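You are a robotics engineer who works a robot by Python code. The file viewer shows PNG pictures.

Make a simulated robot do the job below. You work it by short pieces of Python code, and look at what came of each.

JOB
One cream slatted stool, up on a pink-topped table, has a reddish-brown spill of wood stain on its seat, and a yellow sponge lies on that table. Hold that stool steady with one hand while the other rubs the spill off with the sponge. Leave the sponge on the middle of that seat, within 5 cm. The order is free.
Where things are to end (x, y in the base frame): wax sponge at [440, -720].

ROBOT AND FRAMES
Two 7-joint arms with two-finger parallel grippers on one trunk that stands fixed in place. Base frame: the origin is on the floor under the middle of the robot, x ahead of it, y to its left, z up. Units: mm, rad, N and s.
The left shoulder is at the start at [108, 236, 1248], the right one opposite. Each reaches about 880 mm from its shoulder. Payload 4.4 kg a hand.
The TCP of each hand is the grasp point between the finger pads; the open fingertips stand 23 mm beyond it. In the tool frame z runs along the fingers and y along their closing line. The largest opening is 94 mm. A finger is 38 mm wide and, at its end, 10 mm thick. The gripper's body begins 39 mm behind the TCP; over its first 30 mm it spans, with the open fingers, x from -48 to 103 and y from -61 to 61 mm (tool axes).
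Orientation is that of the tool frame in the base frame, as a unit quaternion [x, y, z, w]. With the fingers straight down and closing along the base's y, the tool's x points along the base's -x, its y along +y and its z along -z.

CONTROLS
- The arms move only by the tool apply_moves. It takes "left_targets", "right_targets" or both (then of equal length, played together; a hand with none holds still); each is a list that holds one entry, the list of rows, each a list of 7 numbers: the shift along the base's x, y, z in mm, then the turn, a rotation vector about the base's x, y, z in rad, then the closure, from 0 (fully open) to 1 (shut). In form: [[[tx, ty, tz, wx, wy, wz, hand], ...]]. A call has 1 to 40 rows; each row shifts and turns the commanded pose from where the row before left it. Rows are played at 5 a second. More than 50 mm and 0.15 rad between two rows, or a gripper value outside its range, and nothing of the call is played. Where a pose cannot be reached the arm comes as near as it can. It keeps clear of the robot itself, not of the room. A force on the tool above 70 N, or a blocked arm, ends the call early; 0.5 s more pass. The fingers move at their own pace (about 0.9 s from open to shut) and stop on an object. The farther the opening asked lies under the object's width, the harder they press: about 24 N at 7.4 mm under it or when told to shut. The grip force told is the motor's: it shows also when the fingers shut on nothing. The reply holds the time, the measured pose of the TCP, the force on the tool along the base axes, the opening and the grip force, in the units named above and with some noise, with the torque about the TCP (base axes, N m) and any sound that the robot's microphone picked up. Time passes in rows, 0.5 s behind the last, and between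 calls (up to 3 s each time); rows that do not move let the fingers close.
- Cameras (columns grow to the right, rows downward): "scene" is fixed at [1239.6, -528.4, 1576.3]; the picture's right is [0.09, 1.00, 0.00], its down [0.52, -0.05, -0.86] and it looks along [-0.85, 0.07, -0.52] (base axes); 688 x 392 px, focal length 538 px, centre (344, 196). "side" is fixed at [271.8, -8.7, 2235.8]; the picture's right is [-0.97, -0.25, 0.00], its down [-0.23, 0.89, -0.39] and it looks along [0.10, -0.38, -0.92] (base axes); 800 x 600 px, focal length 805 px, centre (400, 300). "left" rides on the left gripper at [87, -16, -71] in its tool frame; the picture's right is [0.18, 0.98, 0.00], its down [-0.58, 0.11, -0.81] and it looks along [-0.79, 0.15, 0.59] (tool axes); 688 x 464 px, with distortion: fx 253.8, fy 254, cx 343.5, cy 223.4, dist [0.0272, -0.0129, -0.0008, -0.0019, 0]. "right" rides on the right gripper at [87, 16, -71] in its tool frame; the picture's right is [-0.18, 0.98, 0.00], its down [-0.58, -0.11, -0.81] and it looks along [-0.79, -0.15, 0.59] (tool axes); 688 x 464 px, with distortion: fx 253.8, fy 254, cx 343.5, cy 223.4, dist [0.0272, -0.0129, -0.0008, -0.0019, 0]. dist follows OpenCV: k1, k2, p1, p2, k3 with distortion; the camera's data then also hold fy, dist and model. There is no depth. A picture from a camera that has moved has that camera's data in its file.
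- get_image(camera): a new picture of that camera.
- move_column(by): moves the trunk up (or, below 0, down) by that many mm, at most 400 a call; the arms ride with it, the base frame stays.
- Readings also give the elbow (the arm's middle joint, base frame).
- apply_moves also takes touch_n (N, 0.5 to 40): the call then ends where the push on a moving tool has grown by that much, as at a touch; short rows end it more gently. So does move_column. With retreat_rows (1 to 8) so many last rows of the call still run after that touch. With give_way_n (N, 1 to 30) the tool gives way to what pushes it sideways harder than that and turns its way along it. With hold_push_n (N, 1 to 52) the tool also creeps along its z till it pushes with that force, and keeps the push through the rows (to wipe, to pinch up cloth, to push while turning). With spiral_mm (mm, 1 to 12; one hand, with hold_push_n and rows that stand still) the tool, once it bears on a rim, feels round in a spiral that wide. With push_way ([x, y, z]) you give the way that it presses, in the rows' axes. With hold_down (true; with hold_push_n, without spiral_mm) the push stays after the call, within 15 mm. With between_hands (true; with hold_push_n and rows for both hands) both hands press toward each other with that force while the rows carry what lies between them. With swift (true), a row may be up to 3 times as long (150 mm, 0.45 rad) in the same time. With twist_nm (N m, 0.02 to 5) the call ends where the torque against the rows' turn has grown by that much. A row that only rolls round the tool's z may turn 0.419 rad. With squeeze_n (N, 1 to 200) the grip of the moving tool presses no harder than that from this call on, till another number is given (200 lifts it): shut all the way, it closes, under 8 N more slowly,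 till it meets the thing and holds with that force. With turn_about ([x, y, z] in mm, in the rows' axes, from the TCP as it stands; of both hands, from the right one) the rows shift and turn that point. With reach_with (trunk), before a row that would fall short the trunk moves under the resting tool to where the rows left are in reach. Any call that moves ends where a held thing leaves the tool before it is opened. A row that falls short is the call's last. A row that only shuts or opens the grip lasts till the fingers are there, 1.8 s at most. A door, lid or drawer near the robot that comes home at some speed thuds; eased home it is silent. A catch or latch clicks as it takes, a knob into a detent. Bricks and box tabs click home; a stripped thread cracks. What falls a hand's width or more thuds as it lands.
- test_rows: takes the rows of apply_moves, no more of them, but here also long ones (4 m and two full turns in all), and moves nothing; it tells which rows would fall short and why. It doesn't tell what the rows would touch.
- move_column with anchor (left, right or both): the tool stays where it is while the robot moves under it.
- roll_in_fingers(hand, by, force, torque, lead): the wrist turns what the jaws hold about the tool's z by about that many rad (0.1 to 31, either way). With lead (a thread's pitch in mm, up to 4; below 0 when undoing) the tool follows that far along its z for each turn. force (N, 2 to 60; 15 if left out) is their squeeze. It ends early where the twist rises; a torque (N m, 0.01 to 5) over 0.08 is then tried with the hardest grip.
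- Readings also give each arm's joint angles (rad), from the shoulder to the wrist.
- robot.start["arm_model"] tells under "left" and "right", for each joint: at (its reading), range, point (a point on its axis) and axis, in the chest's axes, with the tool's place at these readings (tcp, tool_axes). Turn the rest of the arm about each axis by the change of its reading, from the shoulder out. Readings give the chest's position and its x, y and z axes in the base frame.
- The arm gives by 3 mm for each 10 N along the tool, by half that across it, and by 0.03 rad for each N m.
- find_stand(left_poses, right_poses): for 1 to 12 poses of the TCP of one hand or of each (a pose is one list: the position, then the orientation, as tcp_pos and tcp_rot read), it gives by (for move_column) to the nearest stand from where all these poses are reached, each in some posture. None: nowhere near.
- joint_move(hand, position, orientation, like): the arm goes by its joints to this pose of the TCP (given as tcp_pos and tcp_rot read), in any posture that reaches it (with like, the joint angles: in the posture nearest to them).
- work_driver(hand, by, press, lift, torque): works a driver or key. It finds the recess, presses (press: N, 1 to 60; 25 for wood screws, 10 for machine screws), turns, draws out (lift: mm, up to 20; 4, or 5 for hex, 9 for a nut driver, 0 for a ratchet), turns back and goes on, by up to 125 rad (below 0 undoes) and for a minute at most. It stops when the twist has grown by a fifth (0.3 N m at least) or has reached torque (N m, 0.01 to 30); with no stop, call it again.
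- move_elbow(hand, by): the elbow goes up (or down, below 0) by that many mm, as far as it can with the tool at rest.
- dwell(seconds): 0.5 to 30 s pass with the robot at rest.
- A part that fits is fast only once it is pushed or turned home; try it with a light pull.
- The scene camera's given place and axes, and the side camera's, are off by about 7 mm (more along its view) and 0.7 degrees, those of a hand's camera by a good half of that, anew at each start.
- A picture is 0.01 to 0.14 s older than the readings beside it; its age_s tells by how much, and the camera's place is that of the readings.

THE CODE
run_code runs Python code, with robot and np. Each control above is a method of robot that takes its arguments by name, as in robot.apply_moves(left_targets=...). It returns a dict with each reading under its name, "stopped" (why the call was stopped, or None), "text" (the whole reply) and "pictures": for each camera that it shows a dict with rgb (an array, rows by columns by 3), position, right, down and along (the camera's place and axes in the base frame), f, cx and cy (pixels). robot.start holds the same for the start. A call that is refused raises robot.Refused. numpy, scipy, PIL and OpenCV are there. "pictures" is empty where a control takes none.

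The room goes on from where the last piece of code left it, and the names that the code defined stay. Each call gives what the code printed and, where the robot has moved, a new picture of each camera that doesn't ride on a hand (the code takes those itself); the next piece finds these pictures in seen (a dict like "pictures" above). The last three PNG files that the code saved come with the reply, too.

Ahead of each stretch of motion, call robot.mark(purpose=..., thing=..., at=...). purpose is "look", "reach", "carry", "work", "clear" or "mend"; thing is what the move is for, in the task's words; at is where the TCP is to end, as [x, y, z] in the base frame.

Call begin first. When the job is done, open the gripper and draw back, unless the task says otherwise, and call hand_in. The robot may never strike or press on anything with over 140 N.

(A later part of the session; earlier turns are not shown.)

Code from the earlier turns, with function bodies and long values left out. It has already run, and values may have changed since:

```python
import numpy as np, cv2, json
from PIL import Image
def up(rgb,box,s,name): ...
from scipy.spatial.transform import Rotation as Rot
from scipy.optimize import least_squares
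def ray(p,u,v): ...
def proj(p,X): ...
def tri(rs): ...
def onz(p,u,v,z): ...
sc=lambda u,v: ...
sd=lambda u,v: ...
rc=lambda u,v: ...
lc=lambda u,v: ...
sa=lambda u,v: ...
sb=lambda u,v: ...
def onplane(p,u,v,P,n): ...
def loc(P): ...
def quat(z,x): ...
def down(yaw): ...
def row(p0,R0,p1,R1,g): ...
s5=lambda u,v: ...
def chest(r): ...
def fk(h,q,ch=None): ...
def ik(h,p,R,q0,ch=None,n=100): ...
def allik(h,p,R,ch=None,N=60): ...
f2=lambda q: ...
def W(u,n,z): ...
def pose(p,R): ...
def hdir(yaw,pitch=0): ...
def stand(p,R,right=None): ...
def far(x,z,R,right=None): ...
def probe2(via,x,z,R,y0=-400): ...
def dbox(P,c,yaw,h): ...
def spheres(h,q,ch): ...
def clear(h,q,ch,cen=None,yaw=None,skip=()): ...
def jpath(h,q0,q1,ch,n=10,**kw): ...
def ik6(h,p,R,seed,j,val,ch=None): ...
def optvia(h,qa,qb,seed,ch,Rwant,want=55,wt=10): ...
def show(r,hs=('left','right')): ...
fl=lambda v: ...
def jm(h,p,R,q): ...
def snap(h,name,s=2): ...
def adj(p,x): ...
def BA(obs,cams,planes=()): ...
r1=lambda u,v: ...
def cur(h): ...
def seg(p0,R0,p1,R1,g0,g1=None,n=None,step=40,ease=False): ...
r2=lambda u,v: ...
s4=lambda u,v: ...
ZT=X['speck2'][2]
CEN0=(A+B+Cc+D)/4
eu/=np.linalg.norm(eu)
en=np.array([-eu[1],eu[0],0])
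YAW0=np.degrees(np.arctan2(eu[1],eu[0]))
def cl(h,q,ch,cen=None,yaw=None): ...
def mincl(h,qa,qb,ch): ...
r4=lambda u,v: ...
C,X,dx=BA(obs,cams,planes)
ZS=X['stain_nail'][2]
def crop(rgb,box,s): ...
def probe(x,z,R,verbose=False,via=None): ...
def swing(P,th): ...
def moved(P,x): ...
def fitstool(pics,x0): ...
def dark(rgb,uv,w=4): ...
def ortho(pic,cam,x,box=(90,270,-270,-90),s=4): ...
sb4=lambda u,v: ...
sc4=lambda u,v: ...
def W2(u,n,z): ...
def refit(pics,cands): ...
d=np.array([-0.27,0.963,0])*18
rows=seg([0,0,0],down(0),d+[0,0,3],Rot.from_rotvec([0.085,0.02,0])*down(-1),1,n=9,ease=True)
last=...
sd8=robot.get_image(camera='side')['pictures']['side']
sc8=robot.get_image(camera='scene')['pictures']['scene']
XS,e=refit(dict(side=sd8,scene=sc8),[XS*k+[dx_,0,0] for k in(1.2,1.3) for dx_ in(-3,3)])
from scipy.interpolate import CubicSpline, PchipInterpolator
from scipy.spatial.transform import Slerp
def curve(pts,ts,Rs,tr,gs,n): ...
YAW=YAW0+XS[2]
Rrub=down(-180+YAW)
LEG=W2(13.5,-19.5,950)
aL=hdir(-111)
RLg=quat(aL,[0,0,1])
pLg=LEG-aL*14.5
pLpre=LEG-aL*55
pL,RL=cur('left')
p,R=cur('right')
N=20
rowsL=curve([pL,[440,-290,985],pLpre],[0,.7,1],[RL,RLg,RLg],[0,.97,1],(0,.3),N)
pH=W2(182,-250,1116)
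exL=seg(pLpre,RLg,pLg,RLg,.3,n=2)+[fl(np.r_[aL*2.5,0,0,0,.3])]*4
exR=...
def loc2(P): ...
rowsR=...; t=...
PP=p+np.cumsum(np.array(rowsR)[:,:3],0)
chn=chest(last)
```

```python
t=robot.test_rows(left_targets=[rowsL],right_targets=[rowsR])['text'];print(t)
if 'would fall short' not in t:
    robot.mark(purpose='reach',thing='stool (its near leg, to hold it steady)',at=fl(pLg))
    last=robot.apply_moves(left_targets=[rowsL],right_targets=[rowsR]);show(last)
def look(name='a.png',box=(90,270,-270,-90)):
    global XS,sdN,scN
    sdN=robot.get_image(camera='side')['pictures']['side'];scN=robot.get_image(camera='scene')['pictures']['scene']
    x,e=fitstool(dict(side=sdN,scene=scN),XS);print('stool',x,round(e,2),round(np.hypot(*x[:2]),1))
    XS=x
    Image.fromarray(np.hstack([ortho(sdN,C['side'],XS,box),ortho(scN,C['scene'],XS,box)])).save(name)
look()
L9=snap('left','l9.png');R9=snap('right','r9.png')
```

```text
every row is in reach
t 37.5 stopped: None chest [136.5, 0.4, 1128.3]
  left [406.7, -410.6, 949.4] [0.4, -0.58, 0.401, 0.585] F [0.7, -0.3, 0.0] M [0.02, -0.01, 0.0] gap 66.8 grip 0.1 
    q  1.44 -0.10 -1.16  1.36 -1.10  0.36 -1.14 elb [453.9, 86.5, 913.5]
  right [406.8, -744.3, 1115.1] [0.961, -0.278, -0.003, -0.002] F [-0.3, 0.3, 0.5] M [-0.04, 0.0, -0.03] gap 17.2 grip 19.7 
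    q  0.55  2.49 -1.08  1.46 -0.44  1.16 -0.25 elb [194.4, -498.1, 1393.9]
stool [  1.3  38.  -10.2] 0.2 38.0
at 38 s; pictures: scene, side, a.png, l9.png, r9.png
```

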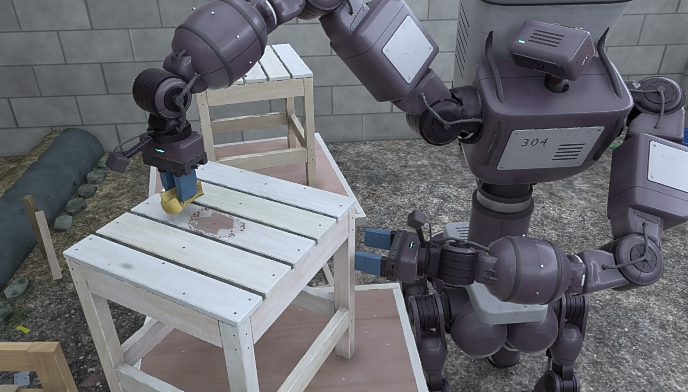

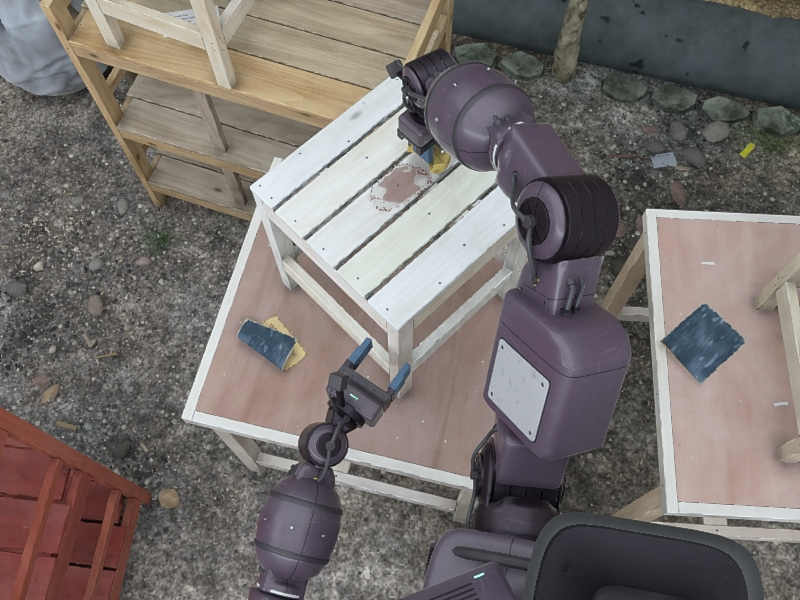

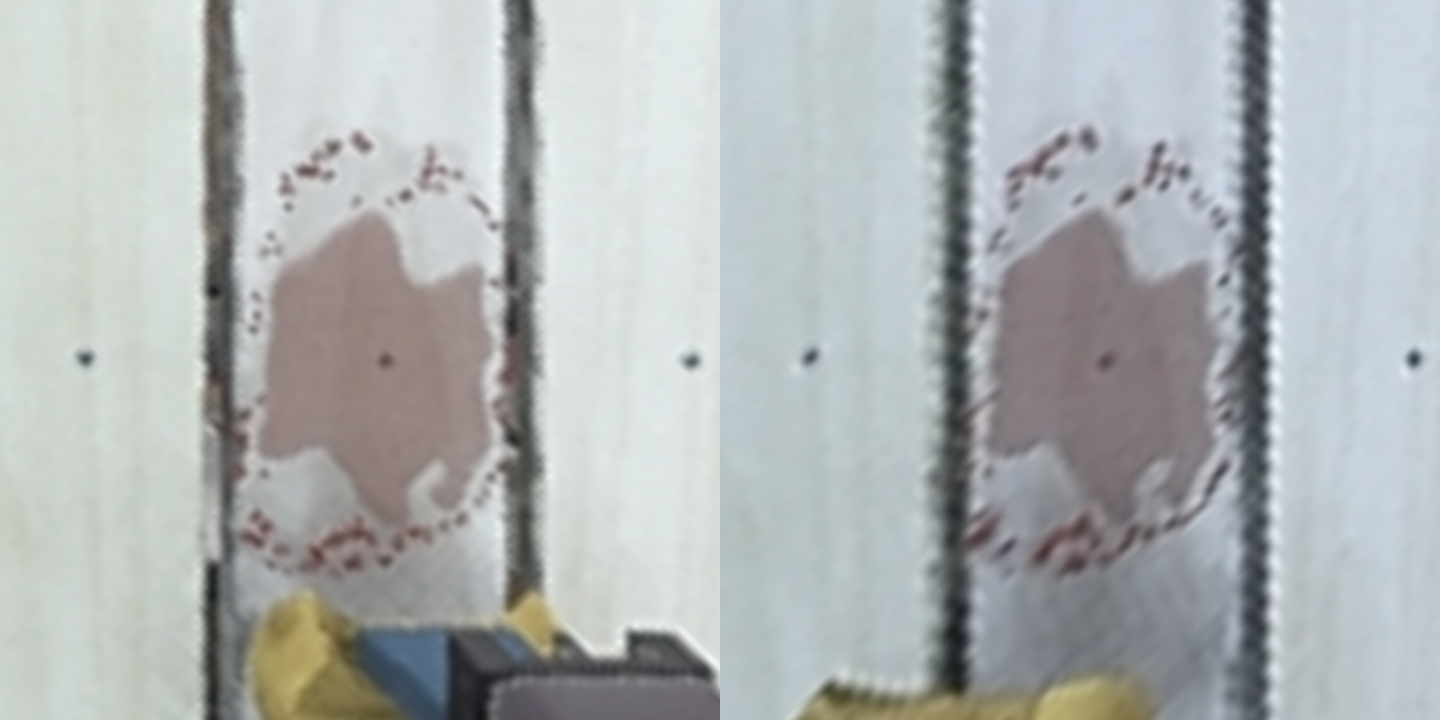

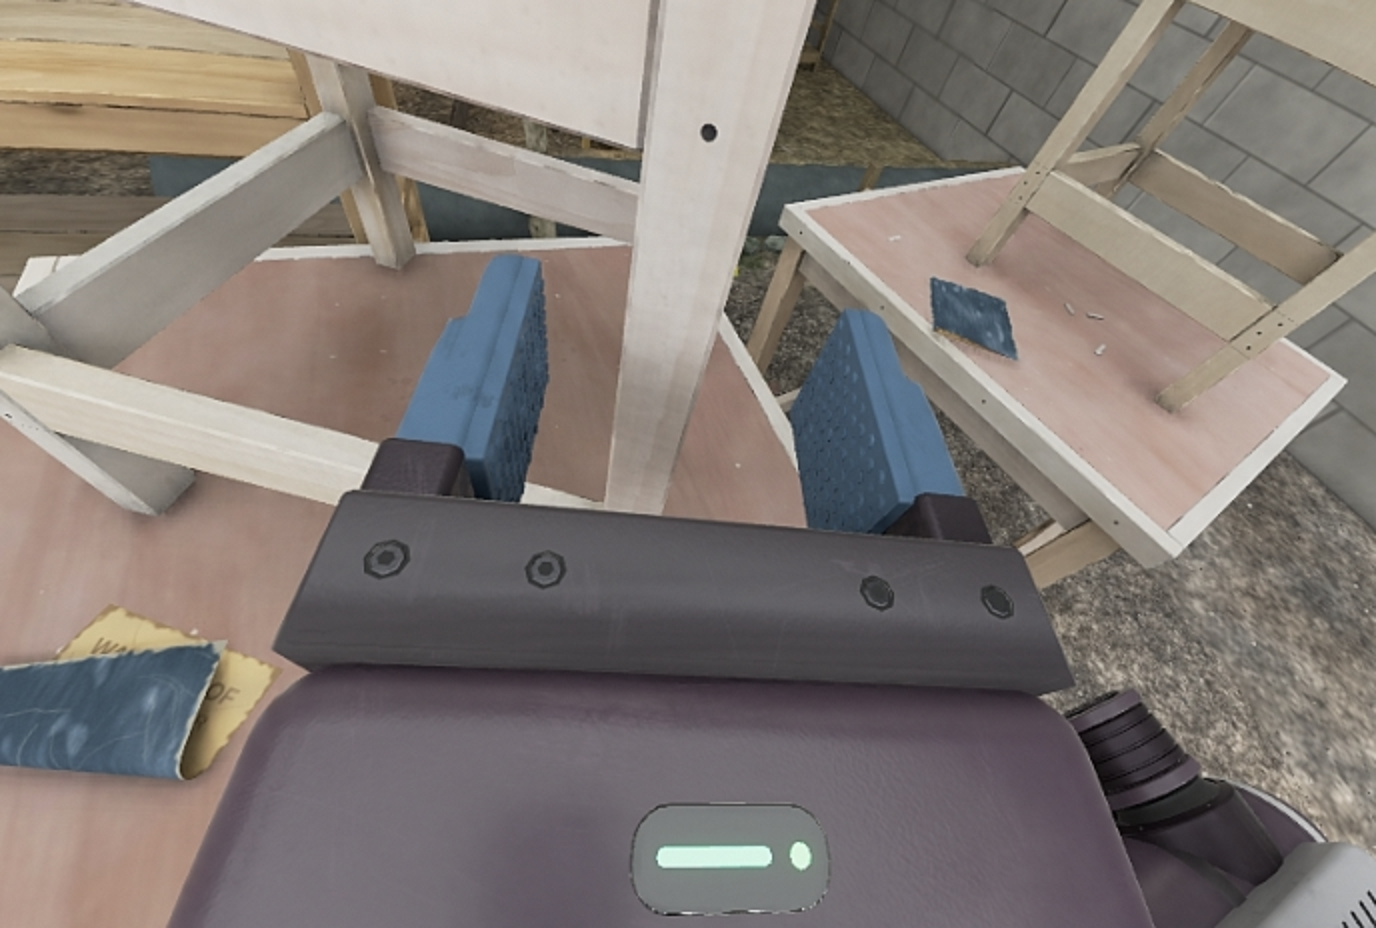

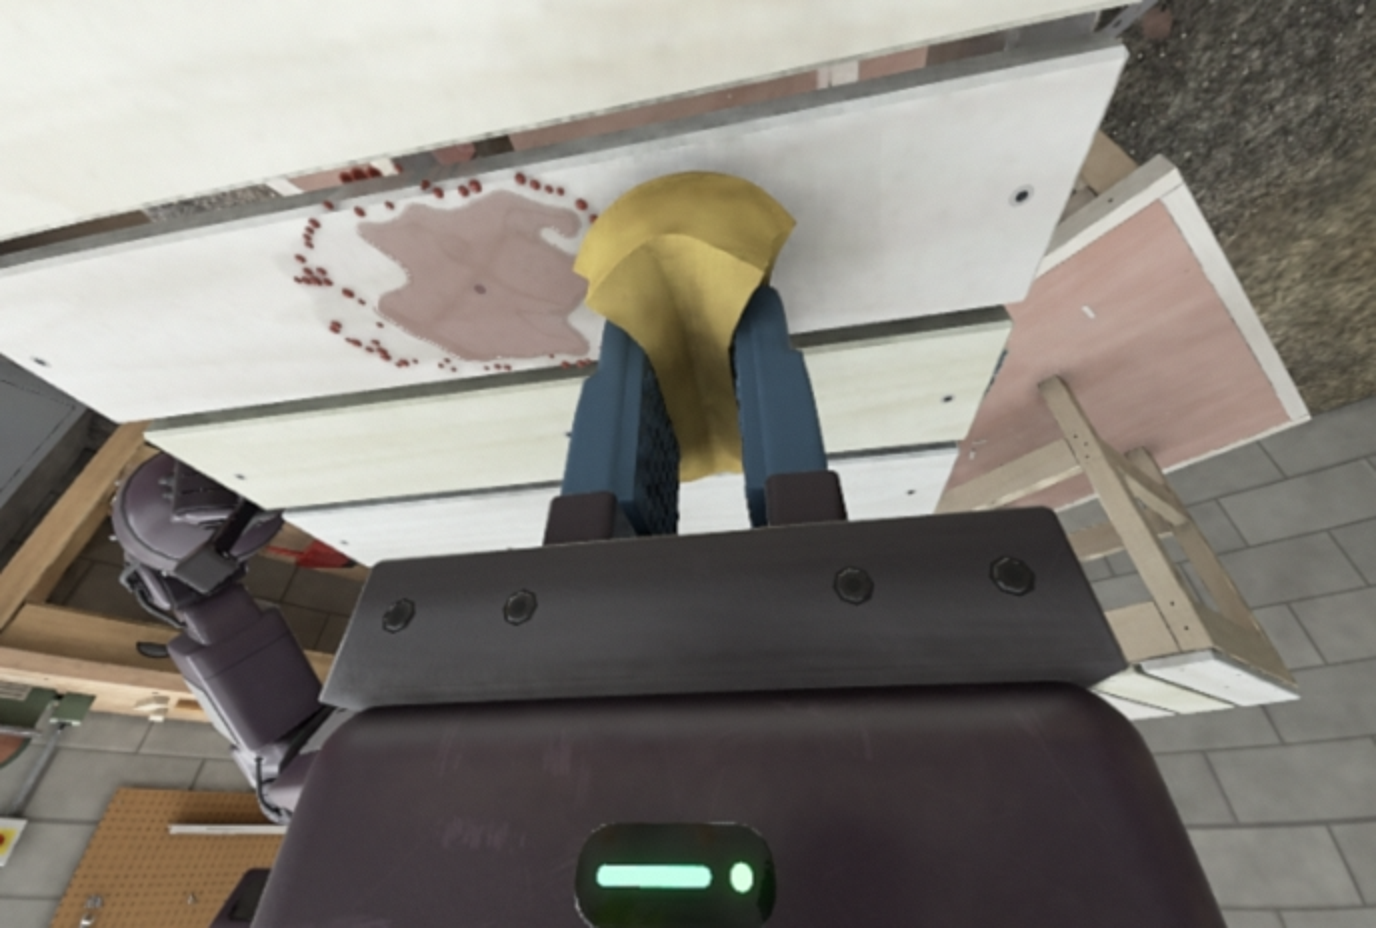

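```python
pL,RL=cur('left');g=last['left_finger_gap']/2
tipsP=np.array([pL+RL.apply([x,y,22]) for y in(-g,g) for x in(18,-18)]);tipsU=np.array([(540,261),(549,378),(845,310),(789,413)])/2-.5
print(proj(L9,tipsP)*2+1)
farP=np.array([onz(C['side'],*s4(138,468)[1:],ZT),onz(C['side'],645.5,209,ZT),onz(C['scene'],367,218,ZT)]);farU=np.array([(27,258),(786,205),(1177,538)])/2-.5
print(proj(L9,farP)*2+1)
s=least_squares(lambda x:np.r_[(proj(adj(L9,x),tipsP)-tipsU).ravel()/1.5,(proj(adj(L9,x),farP)-farU).ravel()/1.5,x[:3]/3,x[3:]/.005],dx['left'],loss='soft_l1');dxL=s.x;print(dxL[:3],np.degrees(dxL[3:]))
cL=adj(L9,dxL);en2=Rot.from_euler('z',XS[2],degrees=True).apply(en);eu2=Rot.from_euler('z',XS[2],degrees=True).apply(eu)
for uv in((634,240),(620,370),(750,220),(700,375),(709,132),(641,148)):
    print(uv,loc2(onplane(cL,uv[0]/2-.5,uv[1]/2-.5,W2(0,-4,950),en2)))
im=cv2.resize(L9['rgb'],None,fx=2,fy=2,interpolation=cv2.INTER_CUBIC)
for u,n in((1,-3),(26,-3),(1,-36),(26,-36)):
    for q in proj(cL,np.array([W2(u,n,z) for z in range(850,1020,8)]))*2+1: cv2.circle(im,tuple(int(v) for v in q),2,(255,0,0) if n>-10 else (0,0,255),-1)
Image.fromarray(im[:600,400:1000]).resize((1200,1200)).save('a.png')
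```

```text
[[540.  277.8]
 [546.4 392.6]
 [838.9 324.9]
 [785.7 422.3]]
[[  23.7  257.3]
 [ 784.2  207. ]
 [1166.1  564.8]]
[-0.3  2.9  1.7] [-0.  -0.3  0.3]
(634, 240) [ 27.5  -4.  962.3]
(620, 370) [ 27.6  -4.  917.2]
(750, 220) [  1.6  -4.  975.1]
(700, 375) [  2.9  -4.  924.4]
(709, 132) [ 14.6  -4.  990. ]
(641, 148) [ 28.1  -4.  983.4]
at 38 s; pictures: a.png
```

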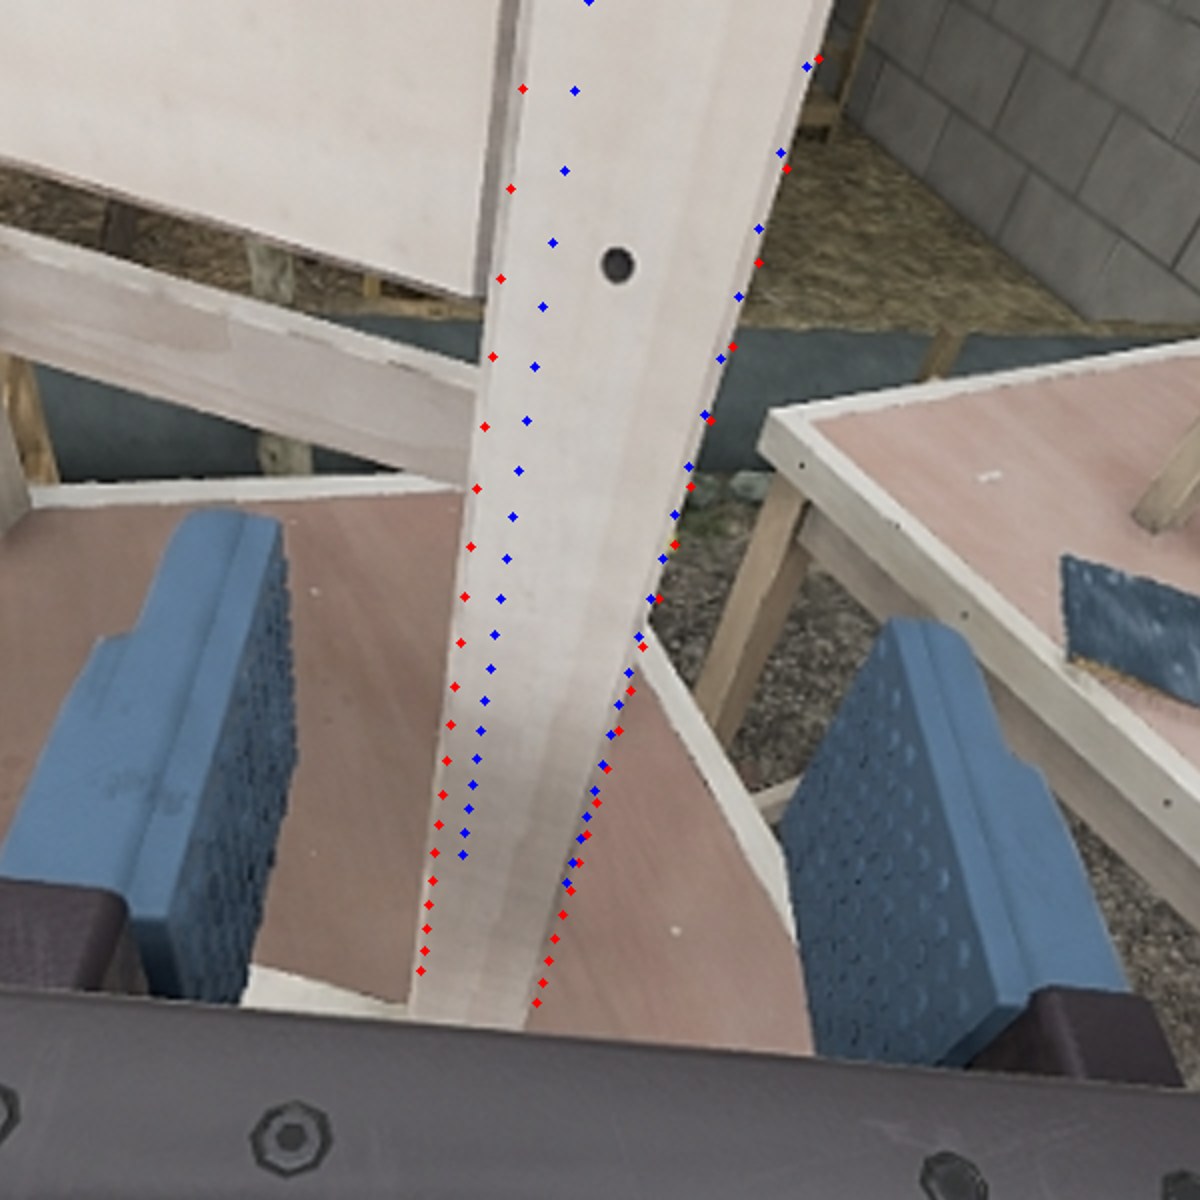

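```python
LEG=W2(15.2,-19.5,950);pLg=LEG-aL*14.5
rows=seg(pL,RL,pLg,RLg,.3,.48,n=4,ease=True)+[[0,0,0,0,0,0,g] for g in(.55,.62,.68,.75,1,1)]
t=robot.test_rows(left_targets=[rows])['text'];print(pLg,t)
if 'would fall short' not in t:
    robot.mark(purpose='reach',thing='stool (its near leg, to hold it steady)',at=fl(pLg))
    last=robot.apply_moves(left_targets=[rows]);show(last);print(last['text'][:600])
look();L10=snap('left','l9.png')
```

```text
[ 391.6 -449.8  950. ] left hand would fall short: row 4 (row 4: the arm would meet the robot's body; short by 6.0 mm and 0.0 rad; another posture of the arm reaches the last pose; with reach_with the robot looks for a place from which the rows are in reach)
stool [  1.4  38.  -10.2] 0.21 38.0
at 38 s; pictures: scene, side, a.png, l9.png
```

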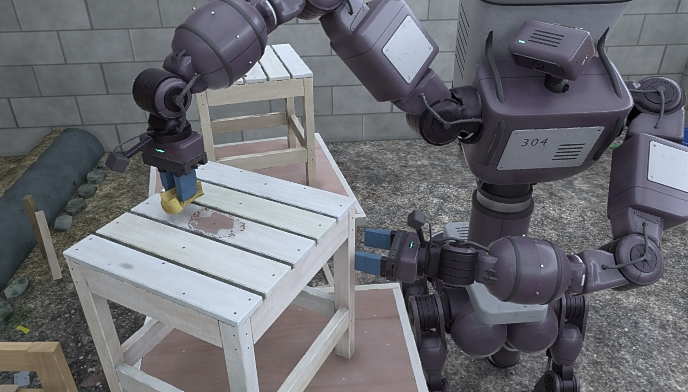

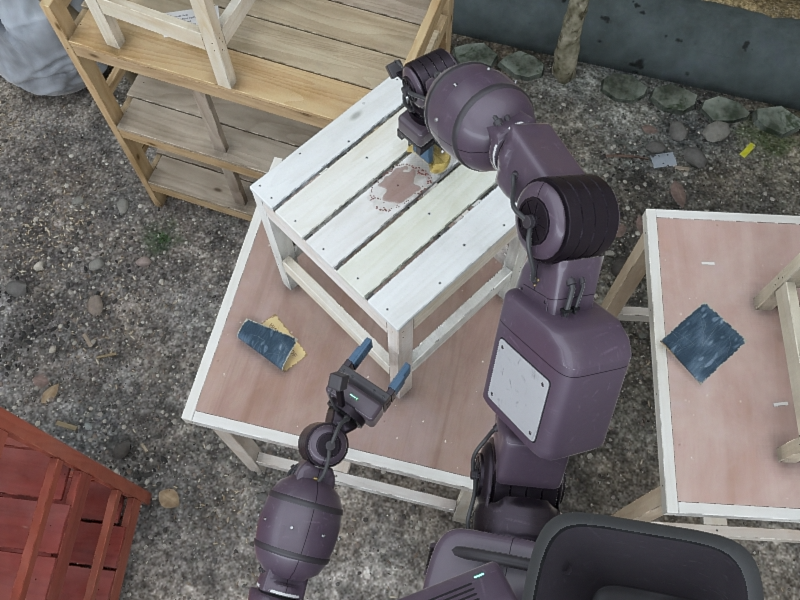

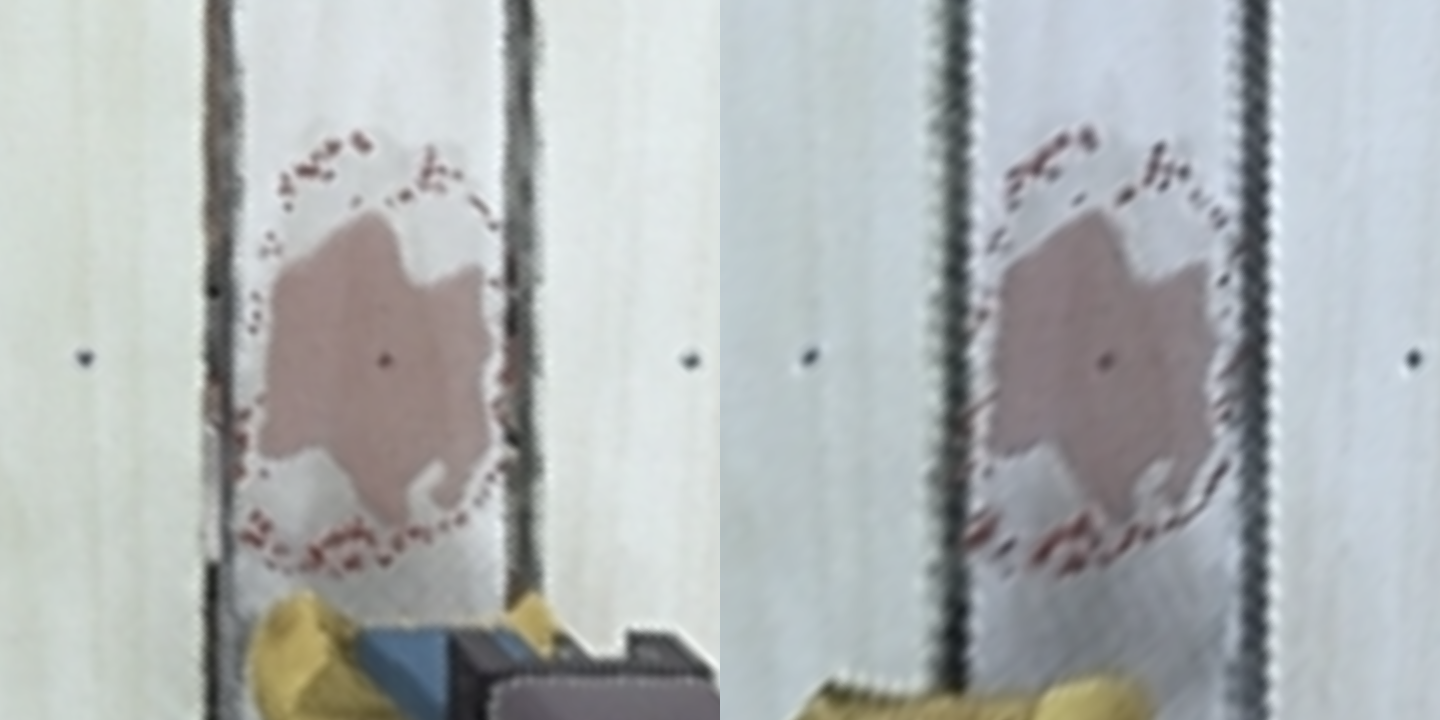

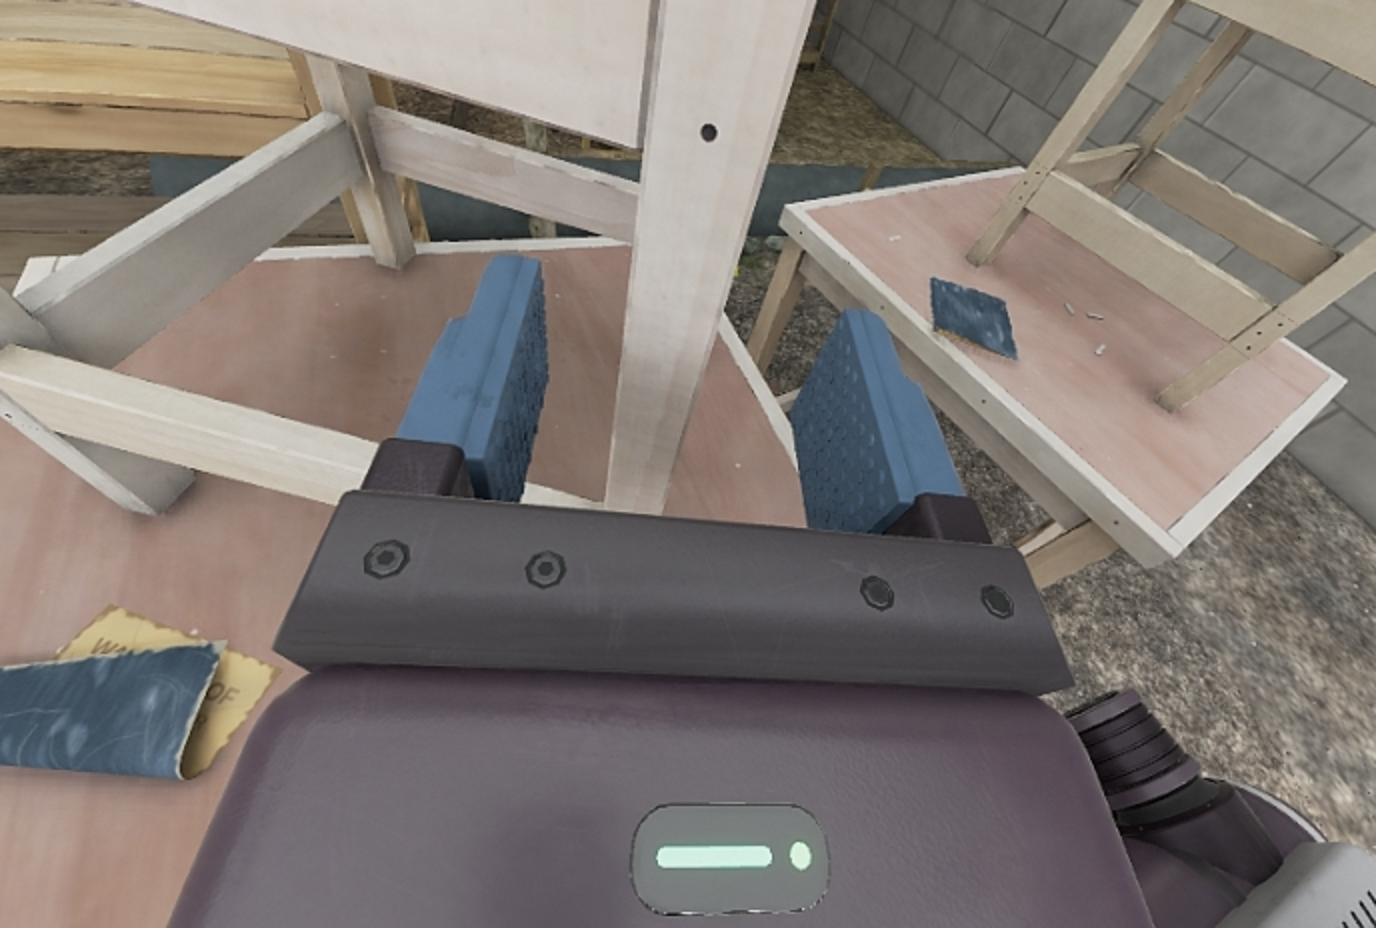

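```python
for yaw,dd in((-108,14.5),(-107,15.5),(-105,15)):
    aL=hdir(yaw);RLg=quat(aL,[0,0,1]);pLg=LEG-aL*dd
    rows=seg(pL,RL,pLg,RLg,.3,.48,n=6,ease=True)
    t=robot.test_rows(left_targets=[rows])['text'];print(yaw,pLg,t)
    if 'would fall short' not in t: break
if 'would fall short' not in t:
    robot.mark(purpose='reach',thing='stool (its near leg, to hold it steady)',at=fl(pLg))
    last=robot.apply_moves(left_targets=[rows]);show(last,['left'])
    err=RLg.inv().apply(cur('left')[0]-pLg);print('err',err)
    if abs(err[1])<2.5 and err[2]>-5 and not last['stopped']:
        last=robot.apply_moves(left_targets=[[[0,0,0,0,0,0,g] for g in(.55,.62,.68,.75,1,1)]]);show(last)
look();L10=snap('left','l9.png')
```

```text
-108 [ 390.9 -449.6  950. ] every row is in reach
t 40.3 stopped: None chest [136.7, 0.3, 1128.0]
  left [390.4, -450.2, 950.3] [0.418, -0.571, 0.417, 0.571] F [0.9, -0.3, 0.4] M [0.01, 0.02, 0.0] gap 49.3 grip 0.1 
    q  1.59 -0.15 -1.30  1.26 -0.63  0.17 -1.46 elb [459.9, 48.8, 958.1]
err [0.3 0.3 0.7]
t 42.6 stopped: None chest [136.9, 0.3, 1128.0]
  left [390.9, -450.1, 950.2] [-0.414, 0.573, -0.415, -0.573] F [0.9, 0.0, 0.3] M [-0.02, -0.01, -0.39] gap 32.3 grip 22.7 
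    q  1.59 -0.15 -1.29  1.26 -0.63  0.19 -1.46 elb [459.9, 48.8, 958.1]
  right [406.9, -744.5, 1114.8] [0.961, -0.278, -0.003, -0.003] F [-0.1, -0.3, -0.4] M [-0.03, 0.0, -0.01] gap 17.2 grip 20.1 
    q  0.55  2.49 -1.08  1.46 -0.43  1.16 -0.25 elb [194.4, -498.1, 1393.9]
stool [  1.   38.  -10.2] 0.18 38.0
at 43 s; pictures: scene, side, a.png, l9.png
```

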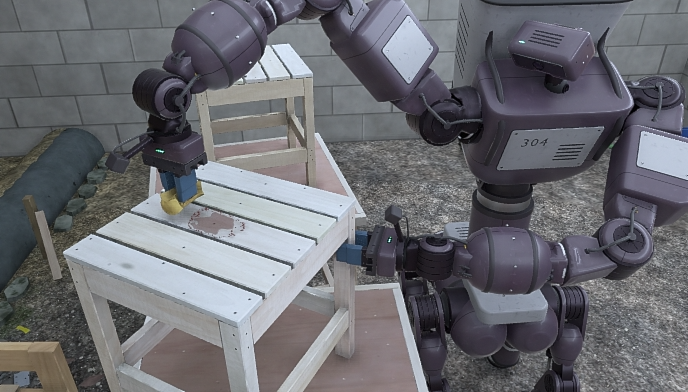

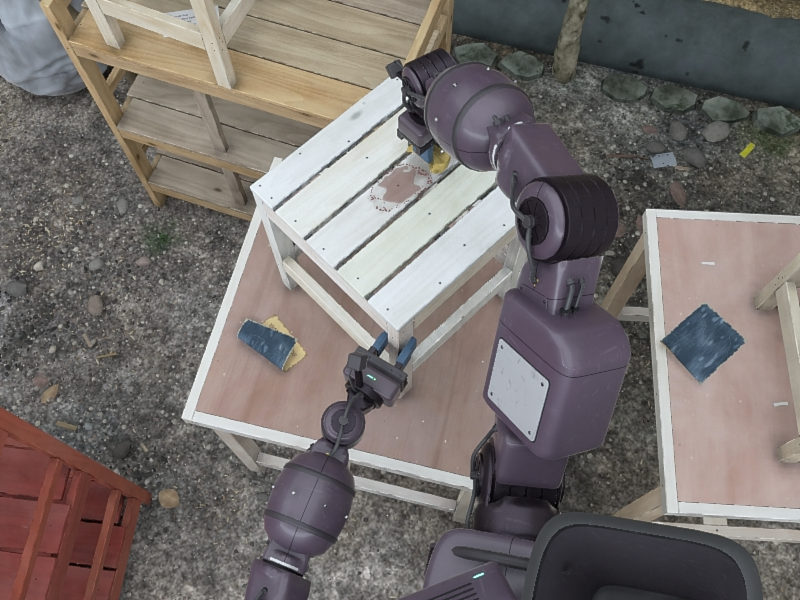

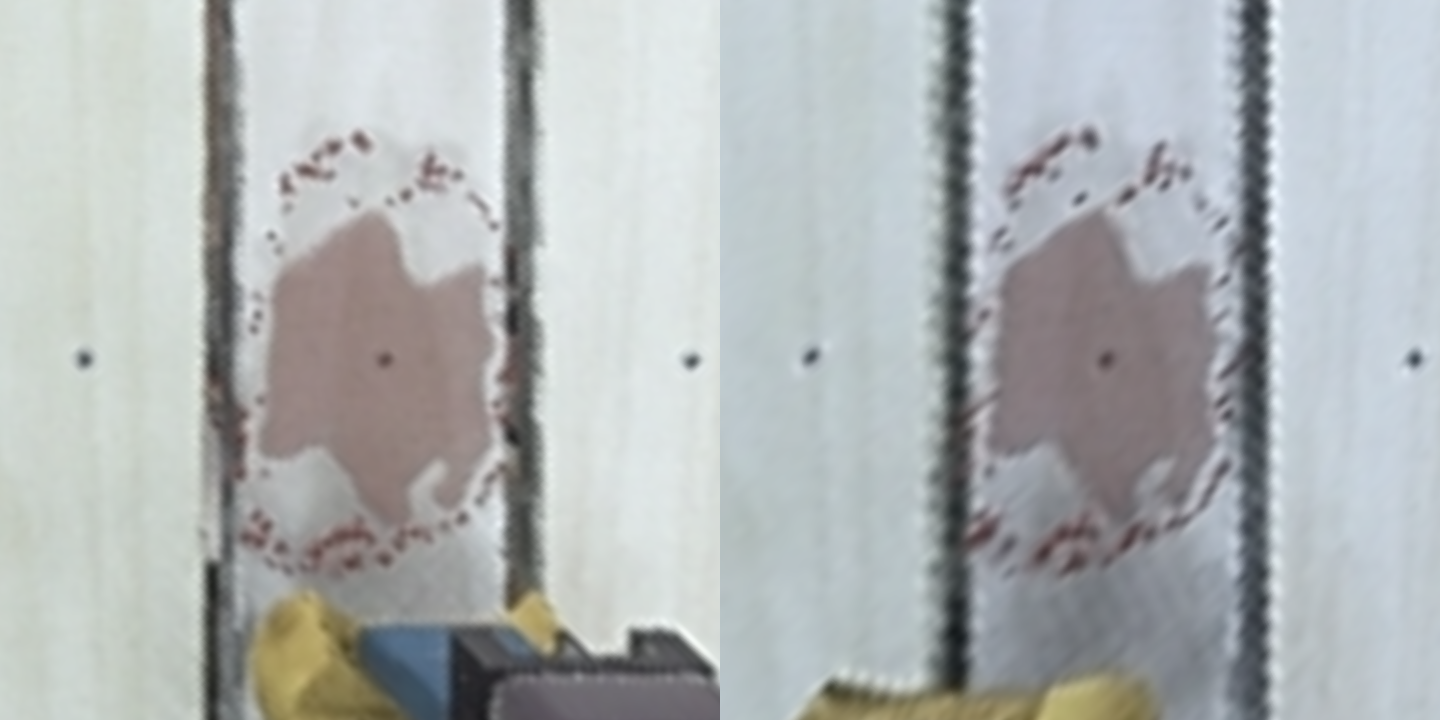

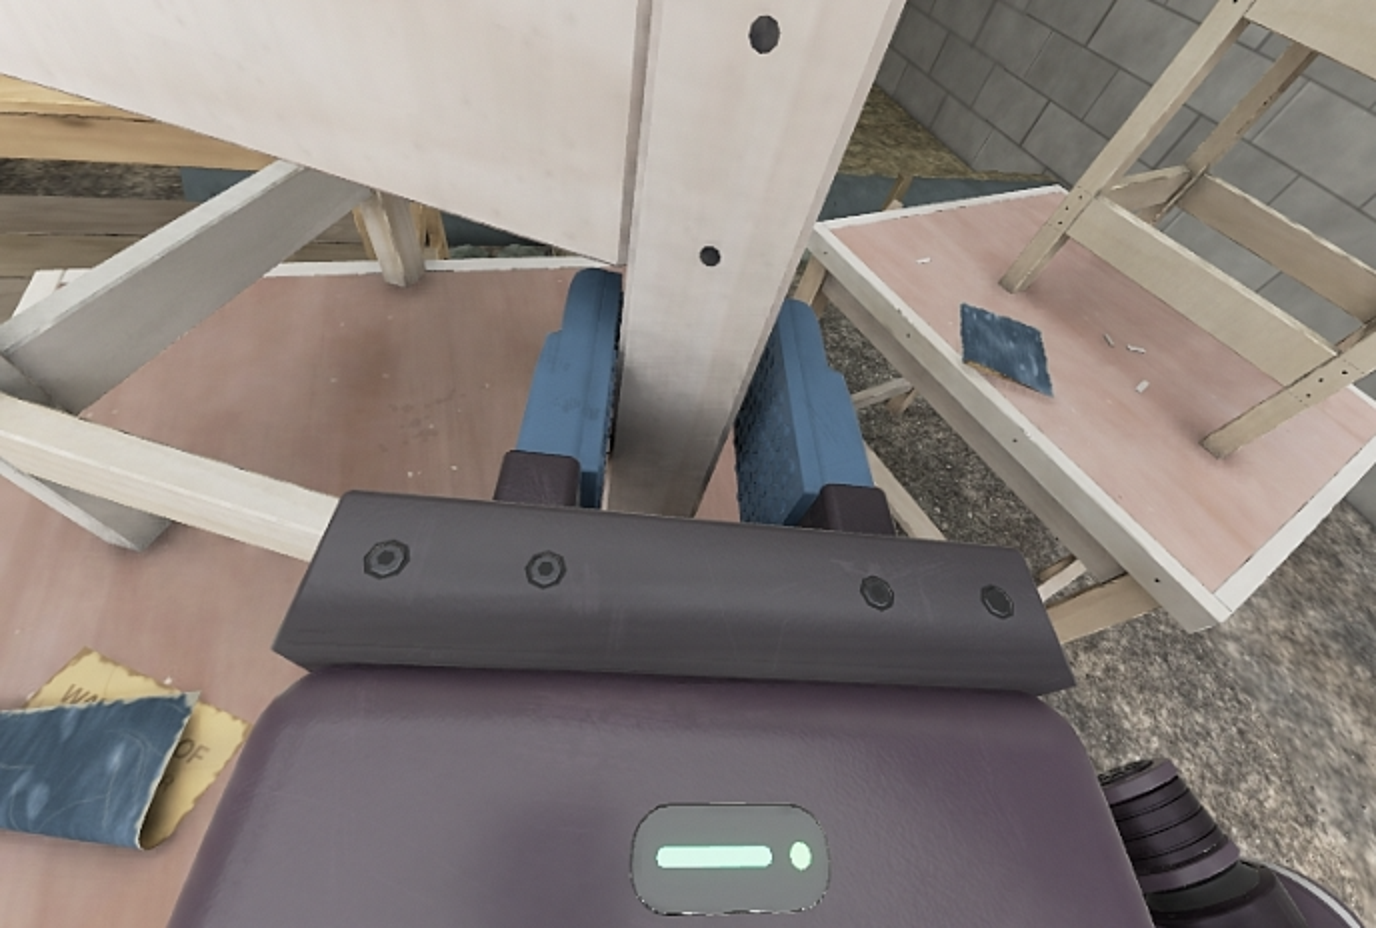

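```python
p,R=cur('right')
robot.mark(purpose='work',thing='spill of wood stain on the seat',at=fl(W2(182.5,-112,1088)))
last=robot.apply_moves(right_targets=[seg(p,R,W2(182.5,-250,1097),Rrub,1,n=2)+[[0,0,-2.5,0,0,0,1]]*4],touch_n=6);show(last)
p,R=cur('right');print(loc2(p))
if 1083<p[2]<1096:
    rows=seg(p,R,W2(182.5,-112,p[2]),R,1,n=20)
    last=robot.apply_moves(right_targets=[rows],hold_push_n=7);show(last);print(loc2(cur('right')[0]));print(last['text'][-400:])
look();R11=snap('right','r9.png')
```

```text
t 44.5 stopped: None chest [136.7, 0.5, 1128.1]
  left [390.9, -450.0, 950.2] [-0.411, 0.575, -0.413, -0.574] F [2.7, -1.5, -0.1] M [0.29, -0.11, -0.47] gap 32.5 grip 23.3 
    q  1.59 -0.15 -1.29  1.25 -0.63  0.20 -1.47 elb [460.1, 50.8, 957.2]
  right [404.6, -748.4, 1090.3] [0.961, -0.278, 0.004, 0.002] F [-0.5, -1.0, 6.0] M [-0.03, -0.03, 0.03] gap 17.8 grip 20.4 
    q  0.55  2.47 -1.10  1.49 -0.45  1.09 -0.25 elb [195.0, -507.9, 1384.9]
[ 183.  -250.7 1090.3]
t 48.9 stopped: None chest [136.6, 0.4, 1128.0]
  left [390.7, -449.4, 950.2] [0.412, -0.574, 0.413, 0.575] F [3.8, 1.0, 0.0] M [-0.02, -0.14, -0.74] gap 32.4 grip 22.2 
    q  1.59 -0.15 -1.29  1.25 -0.63  0.20 -1.46 elb [459.4, 49.5, 960.4]
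  right [478.1, -632.0, 1084.8] [0.961, -0.278, 0.003, 0.005] F [-2.0, -3.0, 7.0] M [-0.1, 0.06, 0.0] gap 18.0 grip 21.2 
    q  0.41  2.58 -0.81  1.74 -0.47  0.98  0.05 elb [219.9, -472.0, 1411.3]
[ 183.  -113.  1084.8]
, 0.06, 0.0]
right_finger_gap: 18.0
right_grip_force: 21.2
right_joint angles: [0.41, 2.576, -0.805, 1.738, -0.466, 0.977, 0.049]
right_elbow: [219.9, -472.0, 1411.3]
right joints allow a turn about the tool's z of: [2.793, -3.491]
trunk travel left (down, up): [-136.0, 253.0]
chest position: [136.6, 0.4, 1128.0]
chest axes: [[0.9116, -0.0001, -0.411], [0.0, 1.0, -0.0001], [0.411, 0.0001, 0.9116]]
stool [  1.6  38.1 -10.1] 0.22 38.2
at 49 s; pictures: scene, side, a.png, r9.png
```

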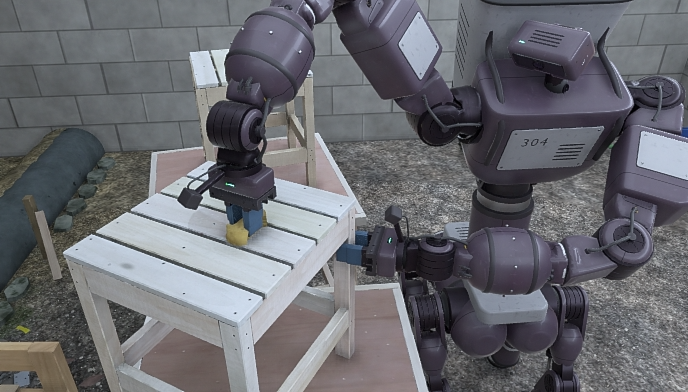

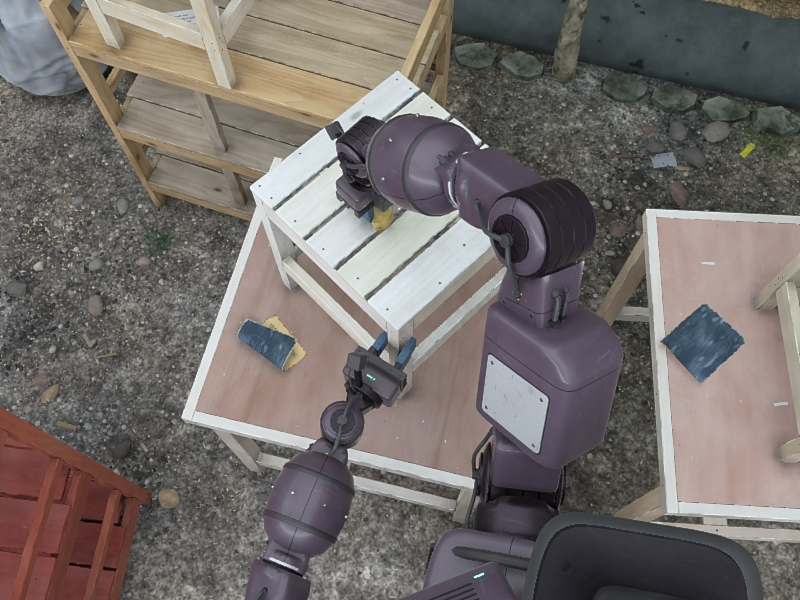

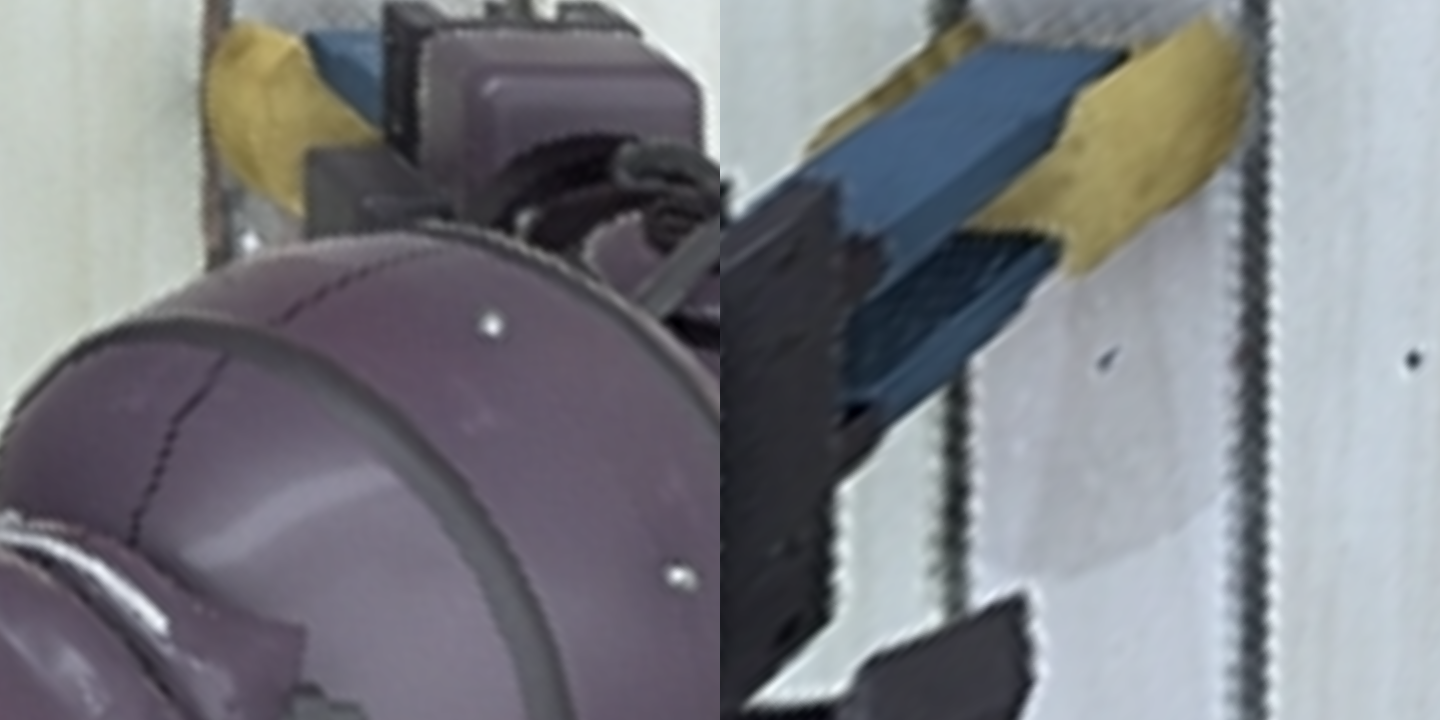

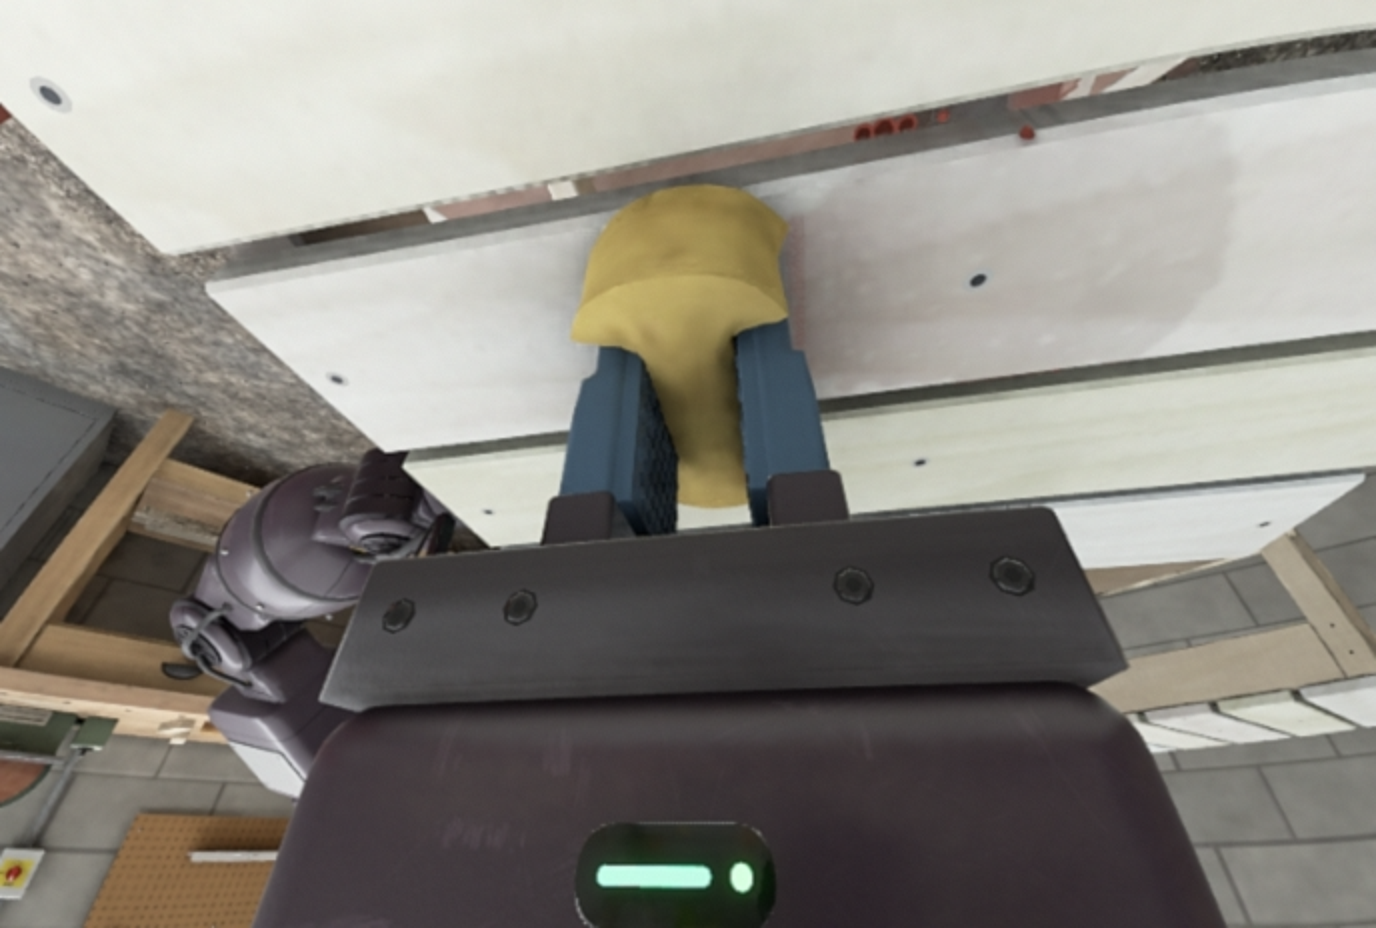

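```python
cR=lambda p:adj(p,dx['right'])
for a,b in(((347,177),(863,133)),((360,174),(884,128)),((374,171),(907,124))):
    P,e=tri([ray(cR(R9),a[0]/2-.5,a[1]/2-.5),ray(cR(R11),b[0]/2-.5,b[1]/2-.5)]);print(loc2(P),e)
print('edge drop',loc2(onz(cR(R11),1027/2-.5,133/2-.5,ZS)))
def path(p,pts,step=9):
    rows=[];a=np.array(p,float)
    for u,n in pts:
        b=W2(u,n,p[2]);rows+=seg(a,Rrub,b,Rrub,1,step=step);a=b
    return rows
p,R=cur('right')
rows=path(p,[(186,-103),(196,-100),(204,-108),(207,-125),(207,-235),(200,-248)],8)
t=robot.test_rows(right_targets=[rows])['text'];print(len(rows),t)
if 'would fall short' not in t:
    robot.mark(purpose='work',thing='spill of wood stain on the seat',at=fl(W2(200,-248,p[2])))
    last=robot.apply_moves(right_targets=[rows]);show(last);print(loc2(cur('right')[0]))
look();R12=snap('right','r9.png')
```

```text
[ 217.  -154.8 1042.1] [0.1, 0.1]
[ 217.1 -159.  1042.1] [0.1, 0.1]
[ 217.1 -163.5 1042.2] [0.0, 0.0]
edge drop [ 218.3 -180.1 1057.6]
25 every row is in reach
t 54.2 stopped: None chest [137.0, 0.8, 1128.0]
  left [390.4, -449.2, 950.3] [-0.411, 0.576, -0.411, -0.575] F [2.5, 1.0, 0.0] M [-0.28, -0.11, -0.73] gap 32.3 grip 21.9 
    q  1.59 -0.15 -1.29  1.25 -0.63  0.20 -1.46 elb [464.7, 46.5, 958.7]
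  right [422.6, -751.9, 1087.0] [0.96, -0.279, 0.004, -0.001] F [3.1, 2.6, 6.7] M [0.1, -0.07, -0.03] gap 17.5 grip 21.5 
    q  0.73  2.38 -1.09  1.45 -0.64  1.16 -0.11 elb [174.5, -532.1, 1359.1]
[ 199.6 -244.4 1087. ]
stool [  1.1  38.  -10.1] 0.21 38.0
at 54 s; pictures: scene, side, a.png, r9.png
```

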